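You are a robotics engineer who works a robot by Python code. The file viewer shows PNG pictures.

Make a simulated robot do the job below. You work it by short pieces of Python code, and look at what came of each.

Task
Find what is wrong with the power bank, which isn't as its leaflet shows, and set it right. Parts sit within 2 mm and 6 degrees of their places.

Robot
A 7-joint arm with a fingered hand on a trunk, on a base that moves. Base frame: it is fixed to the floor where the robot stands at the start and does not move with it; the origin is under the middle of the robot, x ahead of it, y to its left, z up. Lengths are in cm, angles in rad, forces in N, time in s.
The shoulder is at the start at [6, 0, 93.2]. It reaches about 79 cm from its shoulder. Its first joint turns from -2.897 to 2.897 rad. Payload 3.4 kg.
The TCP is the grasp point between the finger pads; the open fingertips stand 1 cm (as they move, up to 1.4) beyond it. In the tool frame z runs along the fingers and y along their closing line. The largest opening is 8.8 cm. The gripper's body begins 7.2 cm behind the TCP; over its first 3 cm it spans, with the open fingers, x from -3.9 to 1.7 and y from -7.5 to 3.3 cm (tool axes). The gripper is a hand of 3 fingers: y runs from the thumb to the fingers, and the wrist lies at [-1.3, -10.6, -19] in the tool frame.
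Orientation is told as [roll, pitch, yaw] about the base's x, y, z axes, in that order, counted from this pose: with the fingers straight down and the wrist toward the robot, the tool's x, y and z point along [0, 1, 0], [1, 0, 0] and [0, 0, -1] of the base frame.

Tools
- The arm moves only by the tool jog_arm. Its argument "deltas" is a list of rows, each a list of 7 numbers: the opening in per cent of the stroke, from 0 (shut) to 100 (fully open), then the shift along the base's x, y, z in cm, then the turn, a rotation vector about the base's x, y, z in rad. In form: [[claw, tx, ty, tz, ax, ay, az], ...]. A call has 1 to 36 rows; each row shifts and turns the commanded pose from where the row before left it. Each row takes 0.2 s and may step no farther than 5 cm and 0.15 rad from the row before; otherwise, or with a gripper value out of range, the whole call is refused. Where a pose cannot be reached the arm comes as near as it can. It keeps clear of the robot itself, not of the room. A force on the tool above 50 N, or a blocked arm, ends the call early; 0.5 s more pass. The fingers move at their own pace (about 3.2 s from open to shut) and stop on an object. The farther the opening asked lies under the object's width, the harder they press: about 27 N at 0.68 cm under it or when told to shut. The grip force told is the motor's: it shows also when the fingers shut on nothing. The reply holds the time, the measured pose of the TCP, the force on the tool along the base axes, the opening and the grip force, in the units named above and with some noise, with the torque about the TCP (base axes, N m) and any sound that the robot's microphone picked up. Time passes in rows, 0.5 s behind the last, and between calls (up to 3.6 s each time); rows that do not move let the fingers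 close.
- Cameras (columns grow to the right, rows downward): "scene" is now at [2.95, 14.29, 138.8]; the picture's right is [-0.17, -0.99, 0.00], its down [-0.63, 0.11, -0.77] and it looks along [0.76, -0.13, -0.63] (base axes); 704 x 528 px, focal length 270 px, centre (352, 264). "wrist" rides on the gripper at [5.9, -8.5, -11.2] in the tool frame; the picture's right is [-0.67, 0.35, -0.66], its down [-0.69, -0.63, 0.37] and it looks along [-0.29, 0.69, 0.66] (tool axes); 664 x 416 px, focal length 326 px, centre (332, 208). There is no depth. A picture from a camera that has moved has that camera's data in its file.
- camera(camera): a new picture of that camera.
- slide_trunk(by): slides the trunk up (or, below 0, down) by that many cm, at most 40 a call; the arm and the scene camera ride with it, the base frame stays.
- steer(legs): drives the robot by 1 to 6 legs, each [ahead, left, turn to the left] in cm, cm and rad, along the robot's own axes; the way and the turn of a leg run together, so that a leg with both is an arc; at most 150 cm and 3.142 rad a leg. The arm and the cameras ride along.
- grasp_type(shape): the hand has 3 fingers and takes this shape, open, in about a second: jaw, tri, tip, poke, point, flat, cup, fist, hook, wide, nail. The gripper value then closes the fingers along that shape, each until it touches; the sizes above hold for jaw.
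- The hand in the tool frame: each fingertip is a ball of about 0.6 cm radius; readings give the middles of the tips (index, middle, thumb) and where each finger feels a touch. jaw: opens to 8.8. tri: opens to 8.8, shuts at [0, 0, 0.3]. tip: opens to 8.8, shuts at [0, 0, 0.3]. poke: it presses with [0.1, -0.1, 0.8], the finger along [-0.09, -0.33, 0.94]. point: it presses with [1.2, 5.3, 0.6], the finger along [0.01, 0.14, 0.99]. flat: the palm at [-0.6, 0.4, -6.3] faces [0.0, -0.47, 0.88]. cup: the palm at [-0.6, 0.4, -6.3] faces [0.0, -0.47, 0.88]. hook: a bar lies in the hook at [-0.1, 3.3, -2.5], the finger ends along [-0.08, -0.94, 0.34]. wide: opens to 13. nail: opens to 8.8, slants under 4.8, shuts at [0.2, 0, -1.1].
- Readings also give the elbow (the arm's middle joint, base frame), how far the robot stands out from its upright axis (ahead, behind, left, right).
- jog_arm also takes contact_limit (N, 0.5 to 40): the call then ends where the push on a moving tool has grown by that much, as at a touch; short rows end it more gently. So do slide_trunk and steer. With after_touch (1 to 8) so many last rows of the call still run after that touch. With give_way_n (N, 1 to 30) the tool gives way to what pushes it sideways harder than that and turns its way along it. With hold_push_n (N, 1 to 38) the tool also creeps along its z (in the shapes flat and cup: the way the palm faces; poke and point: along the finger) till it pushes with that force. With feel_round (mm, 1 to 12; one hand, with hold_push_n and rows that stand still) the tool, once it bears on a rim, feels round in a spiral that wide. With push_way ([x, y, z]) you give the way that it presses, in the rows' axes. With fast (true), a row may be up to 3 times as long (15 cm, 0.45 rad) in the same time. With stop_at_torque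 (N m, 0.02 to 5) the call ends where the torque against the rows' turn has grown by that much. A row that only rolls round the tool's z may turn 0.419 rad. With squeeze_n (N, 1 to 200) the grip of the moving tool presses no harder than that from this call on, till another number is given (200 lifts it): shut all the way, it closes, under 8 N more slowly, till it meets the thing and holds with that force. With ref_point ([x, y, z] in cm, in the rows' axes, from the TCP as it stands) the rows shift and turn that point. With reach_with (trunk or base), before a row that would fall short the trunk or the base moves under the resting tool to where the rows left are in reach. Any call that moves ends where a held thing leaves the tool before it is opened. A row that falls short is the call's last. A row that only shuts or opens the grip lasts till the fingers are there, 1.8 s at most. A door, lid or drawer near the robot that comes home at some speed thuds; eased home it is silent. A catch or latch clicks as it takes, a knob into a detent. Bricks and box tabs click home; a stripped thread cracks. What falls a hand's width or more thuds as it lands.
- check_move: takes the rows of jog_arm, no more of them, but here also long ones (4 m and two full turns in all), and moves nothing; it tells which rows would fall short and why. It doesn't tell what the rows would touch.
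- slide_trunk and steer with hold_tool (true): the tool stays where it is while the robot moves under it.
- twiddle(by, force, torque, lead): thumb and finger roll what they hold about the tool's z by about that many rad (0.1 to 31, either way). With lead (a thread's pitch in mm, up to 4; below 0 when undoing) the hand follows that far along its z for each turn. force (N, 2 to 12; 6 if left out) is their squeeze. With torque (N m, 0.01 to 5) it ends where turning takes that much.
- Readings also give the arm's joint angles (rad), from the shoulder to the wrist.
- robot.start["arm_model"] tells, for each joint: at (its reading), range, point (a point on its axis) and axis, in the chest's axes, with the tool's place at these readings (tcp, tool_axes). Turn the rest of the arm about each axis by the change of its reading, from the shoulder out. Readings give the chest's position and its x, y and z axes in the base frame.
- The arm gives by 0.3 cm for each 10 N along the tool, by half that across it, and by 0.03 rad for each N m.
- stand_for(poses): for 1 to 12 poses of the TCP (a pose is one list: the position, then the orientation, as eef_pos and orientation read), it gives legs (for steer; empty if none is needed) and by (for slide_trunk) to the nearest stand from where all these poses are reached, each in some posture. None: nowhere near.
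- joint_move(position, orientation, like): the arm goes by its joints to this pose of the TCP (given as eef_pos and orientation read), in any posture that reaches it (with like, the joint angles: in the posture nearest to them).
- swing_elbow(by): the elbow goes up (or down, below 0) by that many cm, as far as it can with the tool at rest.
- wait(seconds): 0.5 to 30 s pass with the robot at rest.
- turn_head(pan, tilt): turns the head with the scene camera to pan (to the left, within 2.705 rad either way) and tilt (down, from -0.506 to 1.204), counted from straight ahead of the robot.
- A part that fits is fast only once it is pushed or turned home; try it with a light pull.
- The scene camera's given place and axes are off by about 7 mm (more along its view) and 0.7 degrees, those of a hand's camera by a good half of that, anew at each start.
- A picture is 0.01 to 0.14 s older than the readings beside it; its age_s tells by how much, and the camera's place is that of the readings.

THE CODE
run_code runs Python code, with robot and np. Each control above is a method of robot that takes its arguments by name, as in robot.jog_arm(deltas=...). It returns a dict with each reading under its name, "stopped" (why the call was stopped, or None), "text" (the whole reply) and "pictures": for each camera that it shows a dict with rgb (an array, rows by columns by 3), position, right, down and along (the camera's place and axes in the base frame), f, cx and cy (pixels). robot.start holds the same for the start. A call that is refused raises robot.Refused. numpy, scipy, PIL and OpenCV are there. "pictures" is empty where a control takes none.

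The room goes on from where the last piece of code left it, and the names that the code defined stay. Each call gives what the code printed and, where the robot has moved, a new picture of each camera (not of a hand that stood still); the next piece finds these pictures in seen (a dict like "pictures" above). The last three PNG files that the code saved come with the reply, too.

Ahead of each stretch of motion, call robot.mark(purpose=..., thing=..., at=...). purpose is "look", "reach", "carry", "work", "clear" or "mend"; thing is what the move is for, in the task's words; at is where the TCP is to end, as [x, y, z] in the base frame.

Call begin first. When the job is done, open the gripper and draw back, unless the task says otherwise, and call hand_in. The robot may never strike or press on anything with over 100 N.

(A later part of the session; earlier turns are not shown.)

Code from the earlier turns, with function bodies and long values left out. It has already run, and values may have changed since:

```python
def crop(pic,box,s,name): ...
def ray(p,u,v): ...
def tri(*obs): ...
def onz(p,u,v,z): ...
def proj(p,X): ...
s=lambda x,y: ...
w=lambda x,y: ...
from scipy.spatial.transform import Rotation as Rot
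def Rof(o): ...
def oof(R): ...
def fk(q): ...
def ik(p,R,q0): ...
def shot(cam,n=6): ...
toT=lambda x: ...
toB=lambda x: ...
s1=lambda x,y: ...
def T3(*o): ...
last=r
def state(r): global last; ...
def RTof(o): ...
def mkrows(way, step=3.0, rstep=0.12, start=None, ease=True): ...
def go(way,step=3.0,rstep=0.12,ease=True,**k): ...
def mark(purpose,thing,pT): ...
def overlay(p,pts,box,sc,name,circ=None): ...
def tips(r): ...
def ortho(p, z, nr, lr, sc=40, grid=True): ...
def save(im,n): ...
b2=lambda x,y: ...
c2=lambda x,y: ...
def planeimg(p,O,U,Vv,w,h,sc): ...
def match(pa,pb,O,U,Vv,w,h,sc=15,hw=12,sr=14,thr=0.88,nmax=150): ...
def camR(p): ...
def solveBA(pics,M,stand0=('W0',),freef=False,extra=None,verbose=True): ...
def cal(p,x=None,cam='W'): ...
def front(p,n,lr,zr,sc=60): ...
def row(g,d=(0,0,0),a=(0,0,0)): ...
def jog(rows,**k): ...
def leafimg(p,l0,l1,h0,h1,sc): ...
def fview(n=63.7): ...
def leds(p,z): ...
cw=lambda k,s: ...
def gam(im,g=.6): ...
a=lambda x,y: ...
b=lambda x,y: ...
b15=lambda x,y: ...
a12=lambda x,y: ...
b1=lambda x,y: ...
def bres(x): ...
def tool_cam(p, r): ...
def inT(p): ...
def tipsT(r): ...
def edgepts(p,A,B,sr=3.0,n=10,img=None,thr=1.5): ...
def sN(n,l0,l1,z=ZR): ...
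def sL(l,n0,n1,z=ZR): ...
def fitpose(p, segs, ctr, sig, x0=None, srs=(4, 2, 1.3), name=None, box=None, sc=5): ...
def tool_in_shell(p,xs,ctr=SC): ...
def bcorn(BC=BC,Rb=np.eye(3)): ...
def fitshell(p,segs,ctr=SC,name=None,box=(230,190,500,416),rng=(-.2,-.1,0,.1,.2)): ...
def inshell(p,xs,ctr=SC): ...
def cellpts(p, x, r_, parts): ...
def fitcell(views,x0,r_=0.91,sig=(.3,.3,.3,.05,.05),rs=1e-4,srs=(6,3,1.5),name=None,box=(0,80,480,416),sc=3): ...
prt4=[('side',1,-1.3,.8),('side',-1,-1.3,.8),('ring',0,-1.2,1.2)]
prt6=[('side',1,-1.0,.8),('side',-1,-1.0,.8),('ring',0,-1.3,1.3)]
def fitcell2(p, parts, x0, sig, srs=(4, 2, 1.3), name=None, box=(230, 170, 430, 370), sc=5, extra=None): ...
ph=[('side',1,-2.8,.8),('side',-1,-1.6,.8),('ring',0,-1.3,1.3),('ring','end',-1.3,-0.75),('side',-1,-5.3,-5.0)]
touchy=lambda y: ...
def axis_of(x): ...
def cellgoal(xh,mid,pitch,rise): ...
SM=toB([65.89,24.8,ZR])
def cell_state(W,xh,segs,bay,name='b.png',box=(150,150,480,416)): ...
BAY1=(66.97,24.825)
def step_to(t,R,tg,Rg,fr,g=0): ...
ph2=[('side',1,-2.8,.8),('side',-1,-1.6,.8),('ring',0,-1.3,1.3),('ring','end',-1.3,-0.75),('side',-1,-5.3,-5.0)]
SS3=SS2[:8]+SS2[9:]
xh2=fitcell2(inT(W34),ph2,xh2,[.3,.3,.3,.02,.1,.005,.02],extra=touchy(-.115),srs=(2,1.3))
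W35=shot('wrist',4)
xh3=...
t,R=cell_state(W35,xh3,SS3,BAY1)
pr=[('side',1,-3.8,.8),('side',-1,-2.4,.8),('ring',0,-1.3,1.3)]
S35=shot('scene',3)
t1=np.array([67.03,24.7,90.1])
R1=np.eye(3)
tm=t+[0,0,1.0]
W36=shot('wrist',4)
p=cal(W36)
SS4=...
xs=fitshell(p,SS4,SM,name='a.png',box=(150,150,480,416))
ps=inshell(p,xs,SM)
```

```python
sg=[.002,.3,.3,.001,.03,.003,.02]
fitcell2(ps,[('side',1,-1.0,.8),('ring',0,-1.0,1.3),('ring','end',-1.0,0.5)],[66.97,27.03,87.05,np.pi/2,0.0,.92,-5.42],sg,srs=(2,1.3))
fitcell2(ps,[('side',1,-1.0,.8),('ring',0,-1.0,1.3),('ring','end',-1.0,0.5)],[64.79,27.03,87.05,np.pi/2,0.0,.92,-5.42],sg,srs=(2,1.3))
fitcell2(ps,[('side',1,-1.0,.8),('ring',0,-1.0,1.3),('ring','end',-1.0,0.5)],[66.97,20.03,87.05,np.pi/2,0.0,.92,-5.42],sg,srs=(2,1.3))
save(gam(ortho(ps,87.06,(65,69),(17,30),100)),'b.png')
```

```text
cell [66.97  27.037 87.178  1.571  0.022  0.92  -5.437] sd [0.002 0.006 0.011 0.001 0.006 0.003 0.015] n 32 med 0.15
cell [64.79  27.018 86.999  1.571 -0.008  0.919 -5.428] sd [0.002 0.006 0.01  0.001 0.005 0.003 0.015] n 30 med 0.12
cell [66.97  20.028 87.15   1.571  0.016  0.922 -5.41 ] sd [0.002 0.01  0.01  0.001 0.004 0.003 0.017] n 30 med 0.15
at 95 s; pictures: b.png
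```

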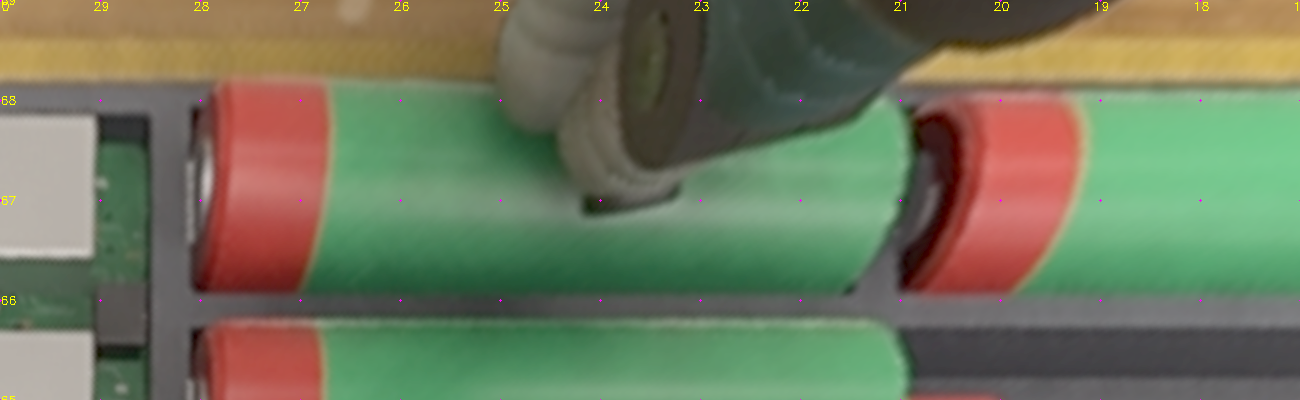

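```python
o2=(0,-0.25,-np.pi/2)
Rp=Rot.from_euler('xyz',o2).as_matrix()
g2=np.array([77.58,6.61,86.58])-Rp@np.array([-0.1,0,-0.52]);print(g2)
way=[((67.2,24.5,90.8),(0,0,0),36),((70,20,94),(0,-0.06,-0.4),36),(g2+[0,0.1,11.3],o2,36)]
print(robot.check_move(deltas=mkrows(way))['text'])
ch=toT(last['chest position'])
for dz in(0,-9):
    print(ik(np.array([64.75,17.95,88.2])-ch-[0,0,dz],Rof([0,-0.25,0]),np.array(last['joint angles'])), ik(g2-ch-[0,0,dz],Rof(o2),np.array([2.3,-.7,1.9,1.4,.3,1.2,1.])))
```

```text
[77.58    6.6418 87.1086]
every row is in reach
fingertips at the last pose, as now bent (base frame): [[75.8, -20.3, 98.2], [74.5, -19.5, 98.3], [75.4, -19.5, 98.2]]
(array([ 1.3986, -0.9904,  0.9229,  2.5656,  1.5878,  0.9786, -1.2874]), np.float64(1.4819267439980812)) (array([ 2.2182, -1.0379,  1.728 ,  1.5541,  0.1671,  1.0633,  1.3091]), np.float64(7.587568252310283e-05))
(array([ 0.5788, -0.6952,  0.2843,  2.4028,  0.7099,  0.625 , -0.6898]), np.float64(0.0001670165454879392)) (array([ 2.2469, -0.9126,  1.6479,  1.3784,  0.0888,  1.2422,  1.2142]), np.float64(4.344914867993125e-05))
at 95 s; pictures: scene, wrist
```

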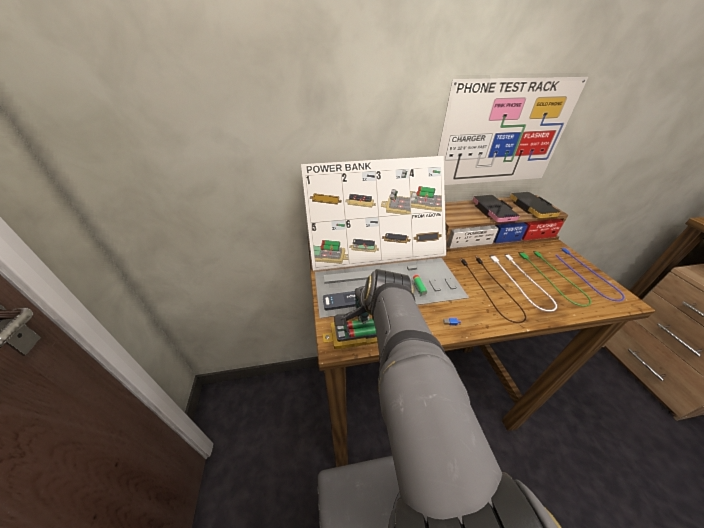

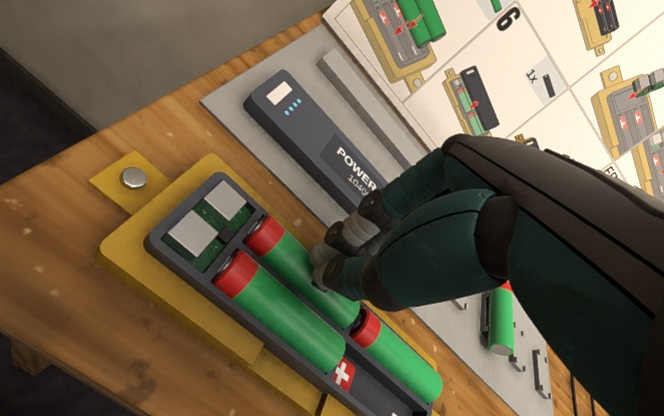

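```python
mark('reach','cell',g2)
way=[((67.2,24.5,90.8),(0,0,0),36),((70,20,94.5),(0,-0.06,-0.4),36),(g2+[0,0.1,13.3],o2,36)]
r=go(way,step=3.0);print(r['elbow'])
r=robot.slide_trunk(by=-11);state(r)
W37=shot('wrist',3)
x1d=fitcell([(cal(W37),prt4)],[79.65,6.6,86.58,0,0],r_=.92,sig=(.3,.3,.03,.05,.005),name='a.png',box=(230,170,430,370),sc=5)
```

```text
T [ 77.5    6.93 100.41] [-0.005 -0.249 -1.574] F [-0.52 -0.93 -0.3 ] M [ 0.01  0.01 -0.02] open 3.12 grip 0.0 stop None
    fingertips: [[0.53, 2.1, 0.31], [-0.85, 2.18, 0.29], [0.0, -2.33, 0.19]]
    joint angles: [2.295, -1.014, 1.452, 1.244, 0.29, 1.377, 1.042]
    joints allow a turn about the tool's z of: [0.524, -2.443]
[57.62, 14.88, 105.93]
T [77.6   6.9  89.46] [-0.003 -0.249 -1.572] F [ 0.59 -1.06  0.5 ] M [ 0.    0.   -0.02] open 3.12 grip 0.0 stop None
    fingertips: [[0.53, 2.1, 0.31], [-0.85, 2.18, 0.29], [0.0, -2.33, 0.19]]
    joint angles: [2.293, -1.023, 1.443, 1.248, 0.302, 1.375, 1.035]
cell [79.707  6.563 86.632 -0.     0.     0.92 ] sd [0.012 0.024 0.024 0.007 0.005 0.   ] n 33 med 0.13
at 101 s; pictures: scene, wrist, a.png
```

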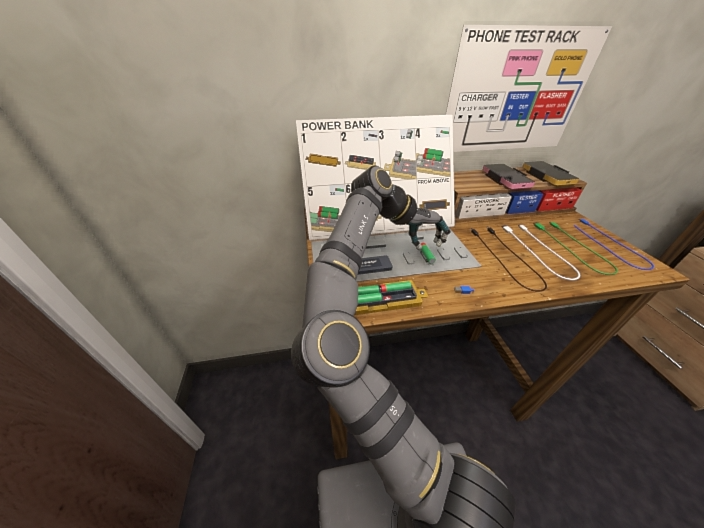

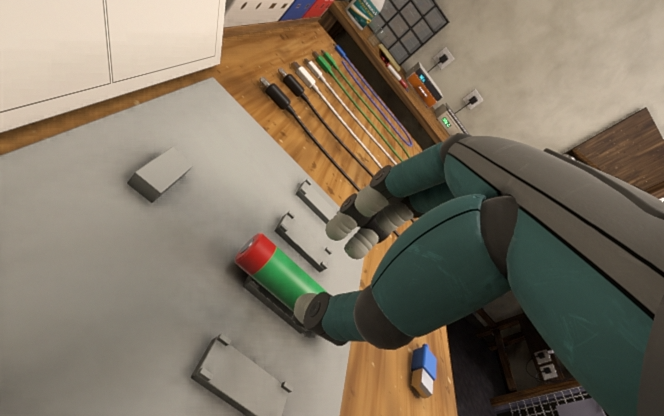

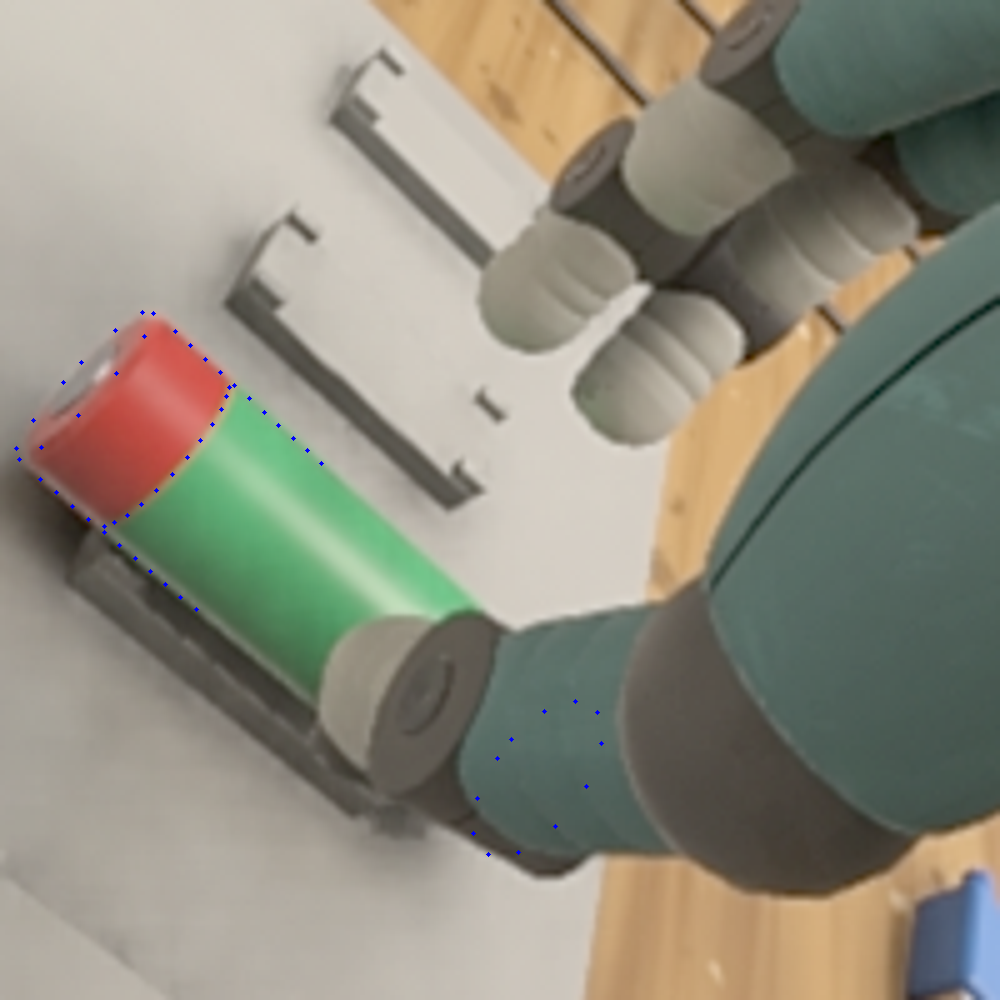

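```python
t,R=tool_in_shell(cal(W37),np.zeros(6))
tg=x1d[:3]-R@np.array([-0.11,2.08,-0.5]);d=tg-t;print(tg,d)
r=jog([row(36,d*k) for k in(.2,.3,.25,.15,.1)],contact_limit=4)
W38=shot('wrist',3)
xh=fitcell([(inT(W38),prt6)],[-0.1,2.08,-0.5,np.pi/2,0],r_=.92,sig=(.3,.3,.06,.01,.01))
if not r['stopped'] and abs(xh[0]+.11)<.25 and abs(xh[2]+.48)<.15:
    dd=R@np.array([xh[0]+.11,0,0])
    r=jog([row(25,dd)]+[row(0)]*3,squeeze_n=6)
    W38=shot('wrist',3)
    xh=fitcell2(inT(W38),ph,np.r_[xh[:5],.92,-5.42],[.3,.3,.3,.02,.01,.01,.02],extra=touchy(-.115),name='a.png')
```

```text
[77.628   6.5854 87.1465] [-0.1453 -0.3061 -2.3328]
T [77.55  6.62 87.  ] [-0.005 -0.249 -1.572] F [-0.24  0.66  0.2 ] M [-0.02 -0.02  0.04] open 3.12 grip 0.0 stop None
    fingertips: [[0.53, 2.1, 0.31], [-0.85, 2.18, 0.29], [0.0, -2.33, 0.19]]
    joint angles: [2.26, -1.052, 1.456, 1.333, 0.314, 1.314, 1.051]
    joints allow a turn about the tool's z of: [0.698, -2.618]
cell [-0.021  2.067 -0.406  1.567  0.006  0.92 ] sd [0.034 0.019 0.048 0.007 0.008 0.   ] n 24 med 0.08
T [77.43  6.43 87.02] [-0.005 -0.249 -1.572] F [-0.02 -0.54  0.1 ] M [-0.    0.01  0.04] open 1.47 grip 6.2 stop None
    mean force: [-0.17, -0.12, 0.07]
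    fingertips: [[0.44, 0.99, 0.32], [-0.97, 0.98, 0.34], [0.0, -1.6, 0.21]]
    touch: [[0.48, 0.63, 0.33], [-1.0, 0.59, 0.29], [-0.09, -1.19, 0.22]]
    joint angles: [2.262, -1.051, 1.456, 1.333, 0.314, 1.312, 1.049]
    joints allow a turn about the tool's z of: [0.698, -2.618]
cell [-0.113  2.081 -0.497  1.563 -0.013  0.935 -5.446] sd [0.018 0.012 0.024 0.004 0.005 0.003 0.017] n 54 med 0.14
at 105 s; pictures: scene, wrist, a.png
```

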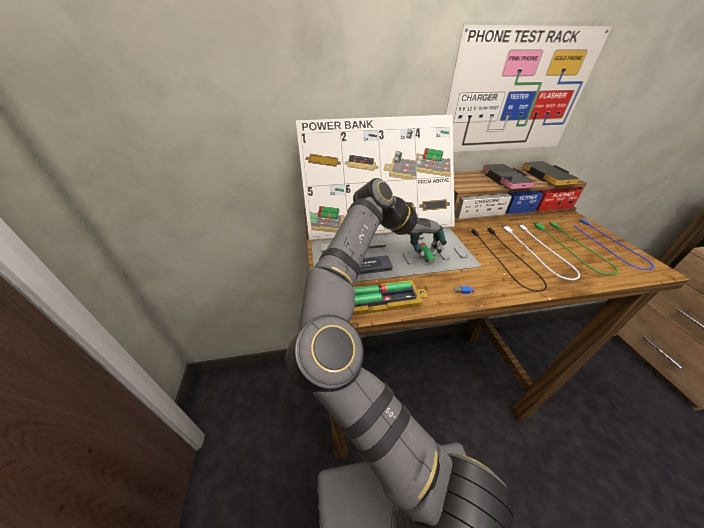

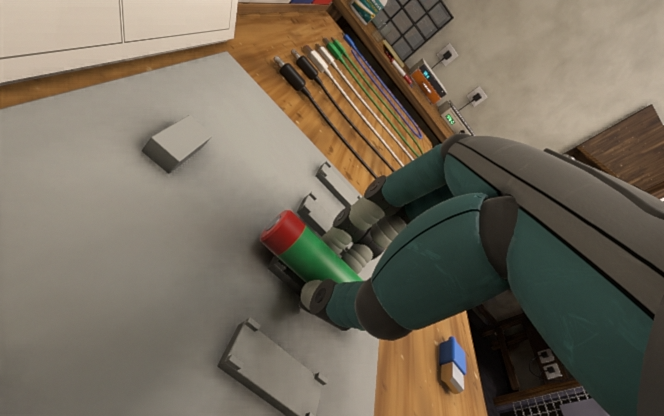

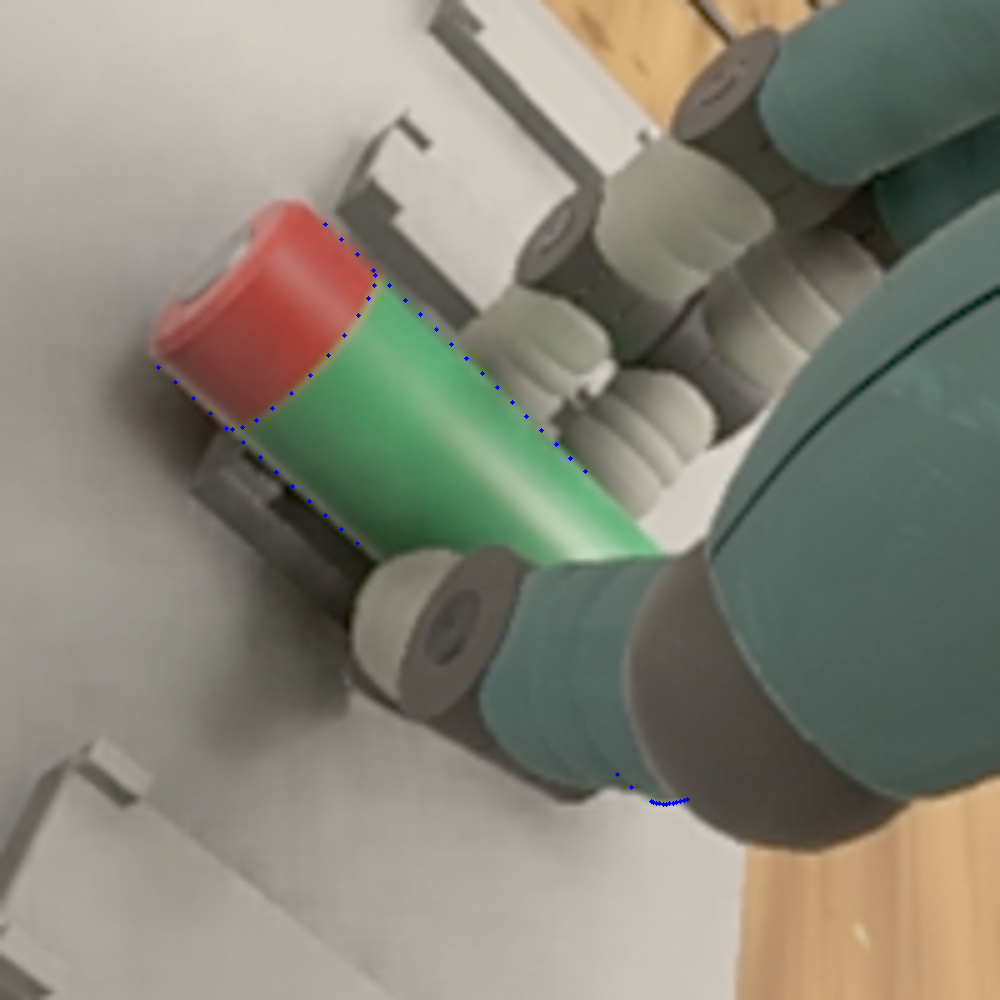

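```python
BAY2=(64.785,17.81)
mark('carry','cell',(65.0,17.9,88.2))
r=jog([row(0,(0,0,0.3)),row(0,(0,0,0.7)),row(0,(0,0,1.0)),row(0,(-0.3,0.2,1.0))]);ty=[r['touch']]
W39=shot('wrist',3)
ph3=[('side',1,-3.3,.8),('side',-1,-1.6,.8),('ring',0,-1.3,1.3)]
xh=fitcell2(inT(W39),ph3,[-.29,2.16,-.26,np.pi/2,0,.92,-5.42],[.3,.3,.3,.01,.05,.02,.02],extra=touchy(-.29),name='a.png')
tg,Rg=cellgoal(xh,(BAY2[0],BAY2[1]+.03,89.0),-0.25,0.05);og=Rot.from_matrix(Rg).as_euler('xyz');print(tg,og)
way=[((75.5,8.5,91.3),(0,-0.25,-1.3),0),((66,17,91.3),(0,-0.25,-0.12),0),(tg,og,0)]
print(robot.check_move(deltas=mkrows(way+[(tg-[0,0,1.5],og,0)]))['text'])
```

```text
T [77.02  6.68 90.12] [-0.003 -0.249 -1.572] F [ 0.73  0.05 -0.3 ] M [-0.02 -0.02  0.01] open 1.3 grip 5.6 stop None
    fingertips: [[0.44, 0.99, 0.32], [-0.97, 0.95, 0.33], [0.0, -1.6, 0.21]]
    touch: [[0.39, 0.62, 0.23], [-1.09, 0.62, 0.25], [-0.01, -1.21, 0.24]]
    joint angles: [2.286, -1.009, 1.431, 1.253, 0.293, 1.379, 1.021]
    joints allow a turn about the tool's z of: [0.524, -2.443]
cell [-0.288  2.107 -0.372  1.57  -0.027  0.894 -5.42 ] sd [0.022 0.017 0.029 0.008 0.01  0.003 0.02 ] n 46 med 0.11
[64.987  17.9148 89.3803] [ 0.0785 -0.2499 -0.0122]
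every row is in reach
fingertips at the last pose, as now bent (base frame): [[68.5, -5.0, 87.8], [68.0, -6.4, 87.6], [65.9, -4.6, 87.3]]
at 106 s; pictures: scene, wrist, a.png
```

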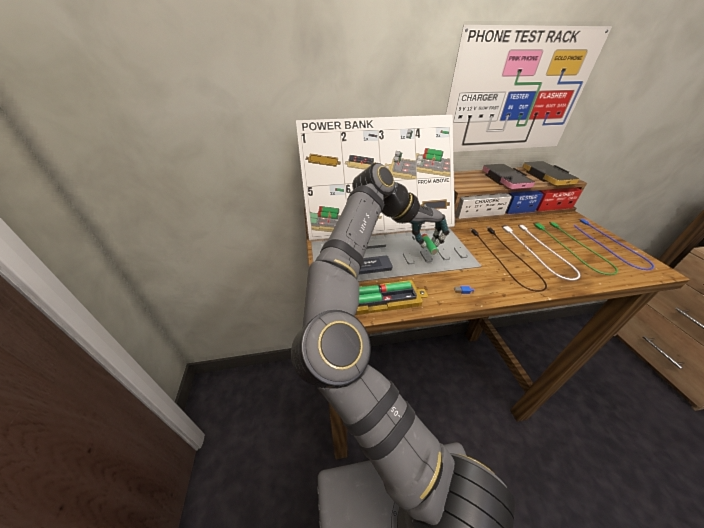

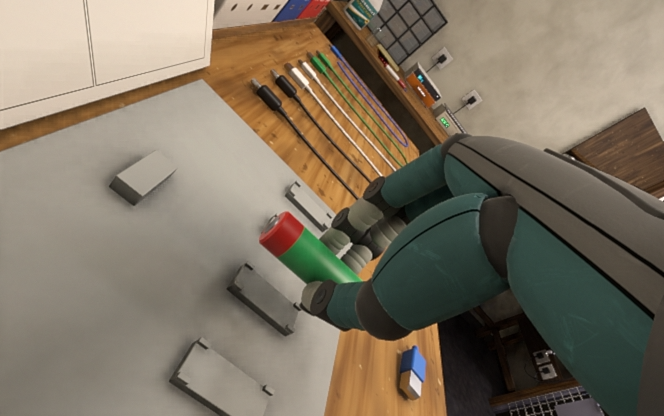

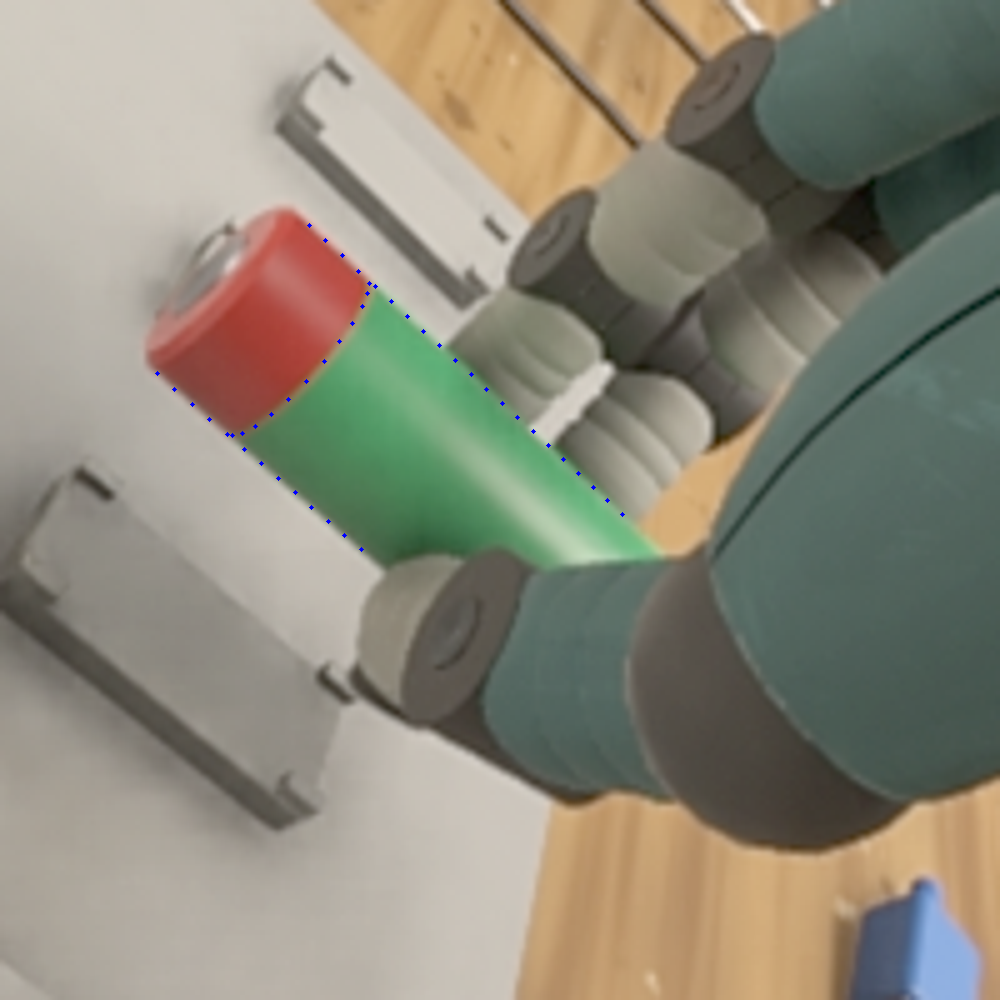

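```python
r=go(way,step=3.0)
W40=shot('wrist',4)
save(gam(ortho(cal(W40),87.06,(62,70),(13,33),65)),'a.png')
SS5=[sL(28.48,64.1,65.3),sN(63.92,30.3,28.7),sN(63.83,27.7,22.2),sN(63.83,20.9,18.8),sN(63.59,30,19),sL(30.965,64.3,67.6),sL(21.1,63.9,64.3),sL(28.12,63.9,64.25)]
xh2=fitcell2(inT(W40),ph3,xh,[.3,.3,.3,.01,.05,.02,.02],extra=touchy(-.29),srs=(2,1.3),name='c.png')
t,R=cell_state(W40,xh2,SS5,BAY2,box=(60,60,400,350))
```

```text
T [65.14 17.89 89.52] [ 0.081 -0.246 -0.017] F [ 0.56 -0.97 -0.4 ] M [ 0.03 -0.01  0.03] open 1.31 grip 6.0 stop None
    fingertips: [[0.44, 0.99, 0.32], [-0.88, 0.96, 0.37], [0.0, -1.6, 0.21]]
    touch: [[0.5, 0.59, 0.31], [-0.92, 0.59, 0.29], [0.03, -1.21, 0.28]]
    joint angles: [1.295, -0.89, 0.6, 2.29, 1.215, 1.131, -0.974]
    joints allow a turn about the tool's z of: [2.967, 0.0]
cell [-0.306  2.13  -0.392  1.577 -0.013  0.931 -5.42 ] sd [0.022 0.018 0.03  0.008 0.01  0.003 0.02 ] n 46 med 0.13
fit [ 0.006  0.101 -0.149 -0.003  0.    -0.005] sd [0.013 0.007 0.015 0.001 0.002 0.001] n 77 med 0.25
tool [65.0711 17.8731 89.4057] [ 0.0845 -0.2455 -0.0111]
mid [64.8773 17.8268 88.9762] axis [-0.0126  0.9976  0.068 ]
red bottom [0.0507 0.0301 1.2415] minus bottom [0.1323 0.1256 0.7993]
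at 111 s; pictures: scene, wrist, a.png, c.png, b.png
```

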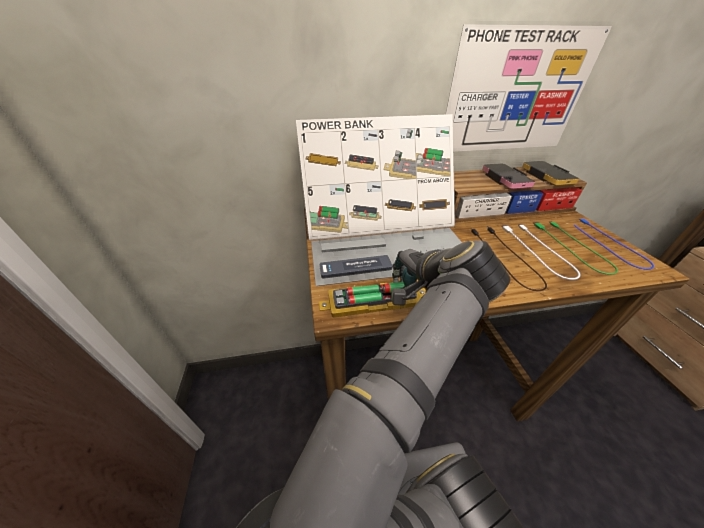

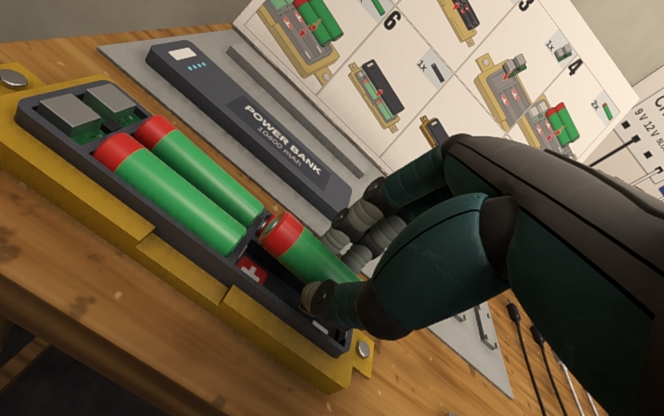

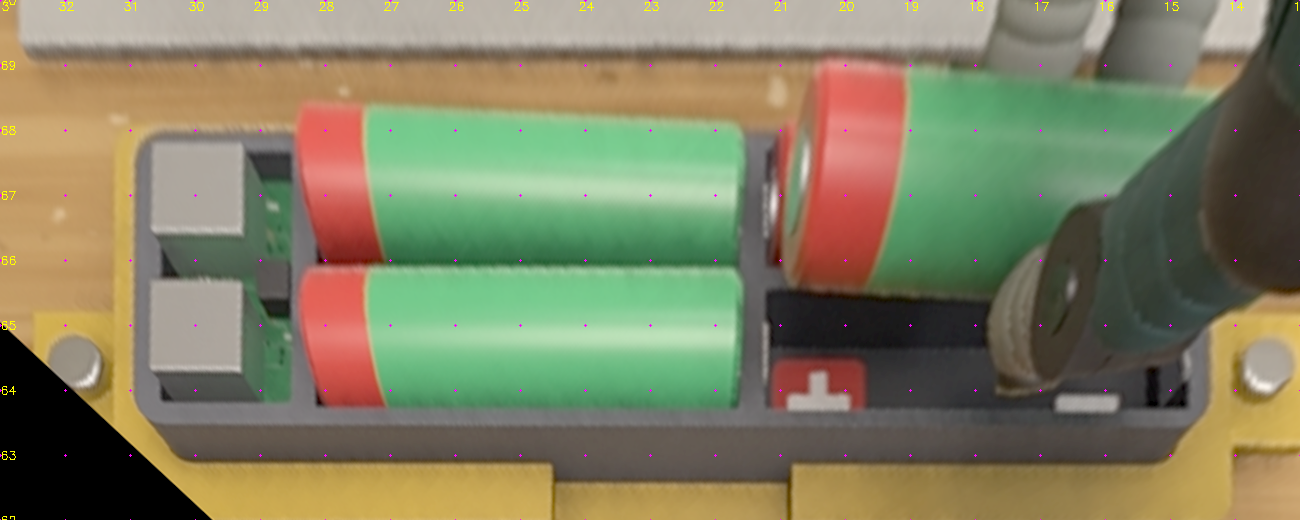

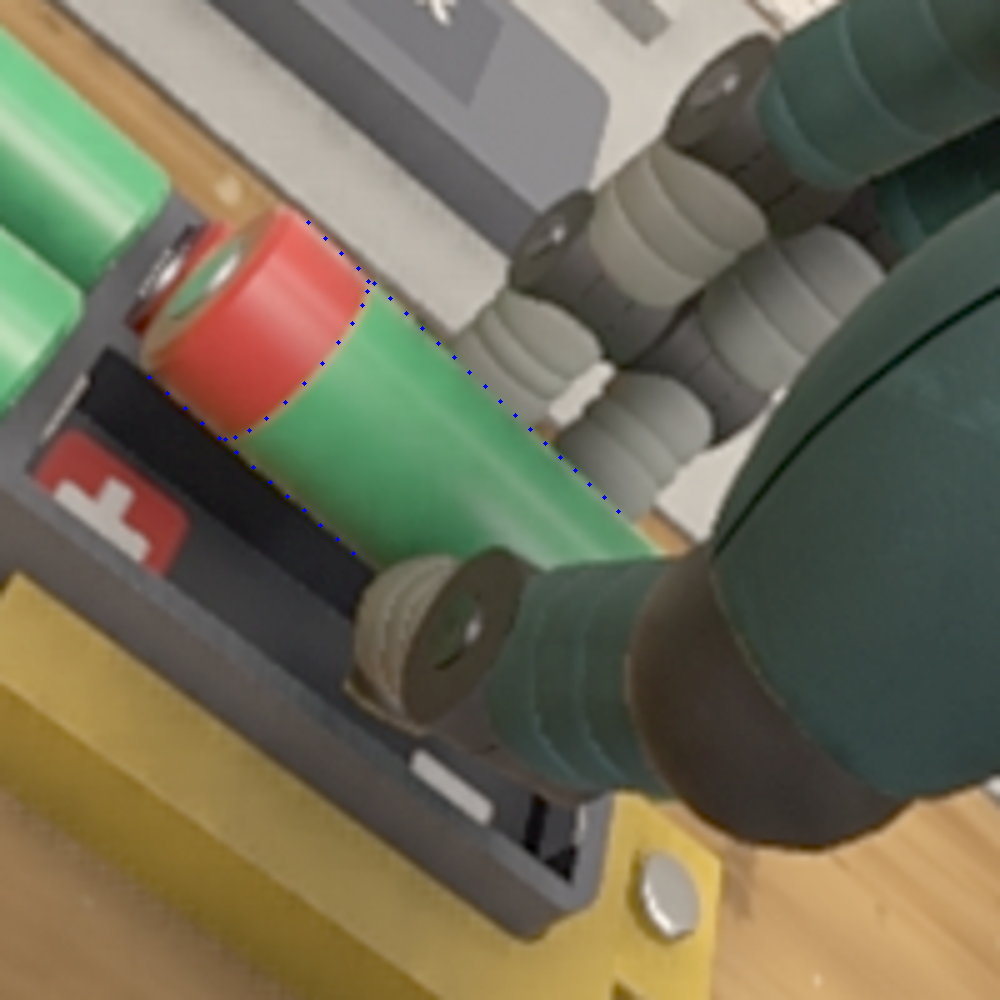

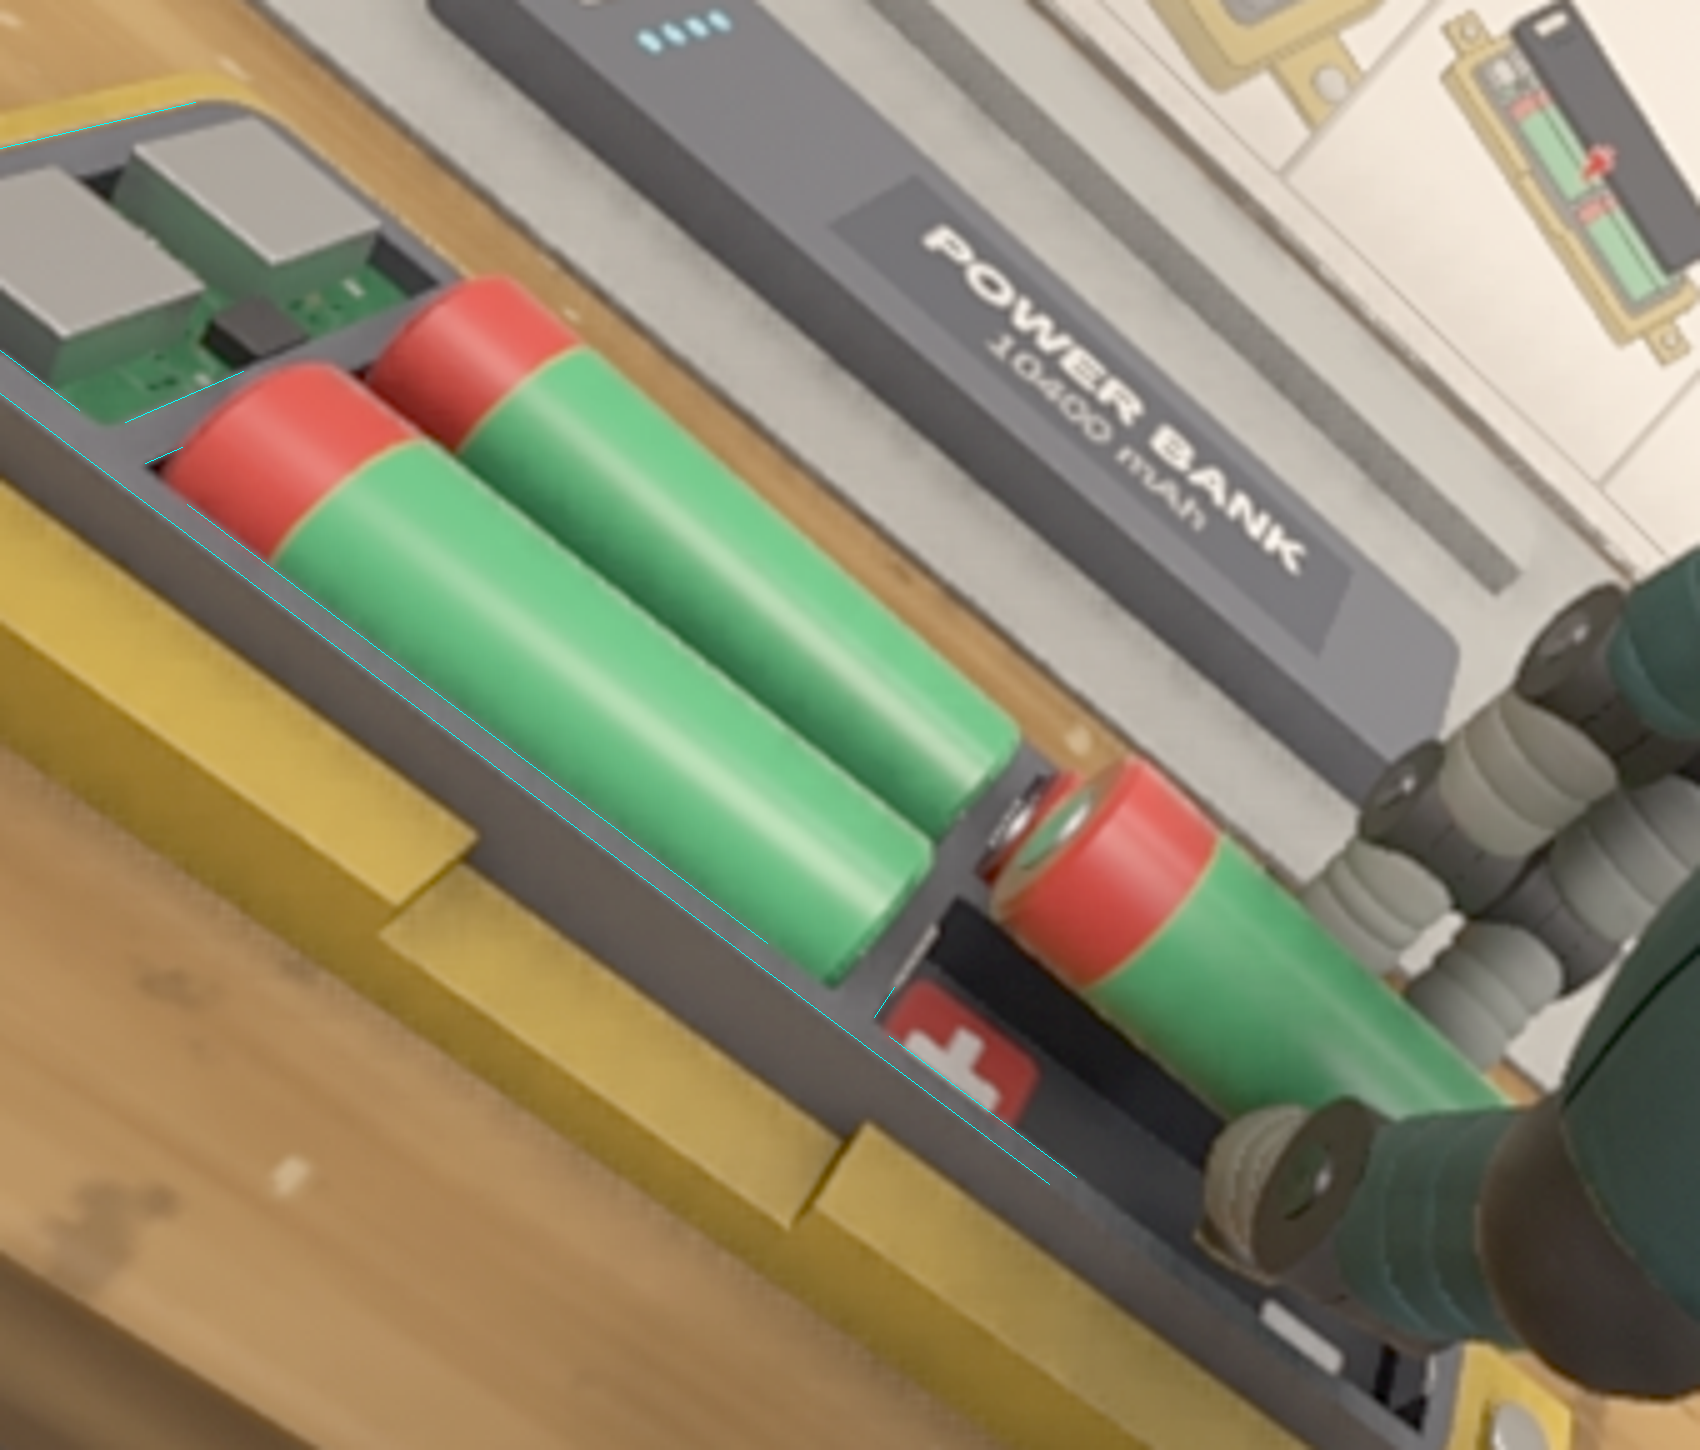

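```python
SS6=SS5[1:]+[sL(28.48,64.1,64.8),sL(14.52,63.9,64.25),sN(63.83,15.6,14.7),sL(14.16,64.1,64.8)]
xh=xh2
t,R=cell_state(W40,xh,SS6[:-1],BAY2,name=None)
t1,R1=cellgoal(xh,(BAY2[0],BAY2[1]+.05,88.05),-0.25,0.06)
t2,R2=cellgoal(xh,(BAY2[0],BAY2[1]-.04,88.0),-0.25,0.05)
r=jog(step_to(t,R,t1,R1,(.35,.35,.2,.1))+step_to(t1,R1,t2,R2,(1,))+[row(0)]*3)
W41=shot('wrist',4)
xh2=fitcell2(inT(W41),ph3,xh,[.3,.3,.3,.01,.05,.01,.02],extra=touchy(-.295),srs=(2,1.3),name='a.png')
t,R=cell_state(W41,xh2,SS6[:-3],BAY2,box=(100,120,420,416))
```

```text
fit [-0.1    0.015 -0.026 -0.004  0.001 -0.005] sd [0.014 0.008 0.016 0.002 0.002 0.001] n 77 med 0.22
tool [65.1767 17.958  89.2753] [ 0.0854 -0.2461 -0.0113]
mid [64.9831 17.912  88.8456] axis [-0.0126  0.9975  0.0689]
red bottom [0.1563 0.1159 1.114 ] minus bottom [0.2384 0.2119 0.6658]
T [64.87 17.87 88.5 ] [ 0.06  -0.254 -0.023] F [-0.1   0.28  0.  ] M [ 0.01  0.03 -0.02] open 1.3 grip 6.3 stop None
    mean force: [0.04, 0.27, -0.45]
    fingertips: [[0.44, 0.99, 0.32], [-0.94, 1.08, 0.39], [0.0, -1.6, 0.21]]
    touch: [[0.49, 0.67, 0.33], [-0.94, 0.62, 0.29], [0.02, -1.2, 0.27]]
    joint angles: [1.312, -0.934, 0.618, 2.334, 1.251, 1.122, -1.005]
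    joints allow a turn about the tool's z of: [3.316, 0.0]
cell [-0.33   2.144 -0.348  1.587 -0.001  0.935 -5.42 ] sd [0.022 0.019 0.031 0.008 0.011 0.003 0.02 ] n 43 med 0.13
fit [ 0.077  0.022 -0.081 -0.002  0.    -0.003] sd [0.013 0.007 0.013 0.001 0.002 0.001] n 72 med 0.12
tool [64.9102 17.7286 88.509 ] [ 0.0625 -0.2536 -0.0178]
mid [64.7117 17.6883 88.0974] axis [-0.0129  0.9984  0.0553]
red bottom [-0.1157 -0.1173  0.32  ] minus bottom [-0.0321 -0.0268 -0.0396]
at 113 s; pictures: scene, wrist, a.png, b.png
```

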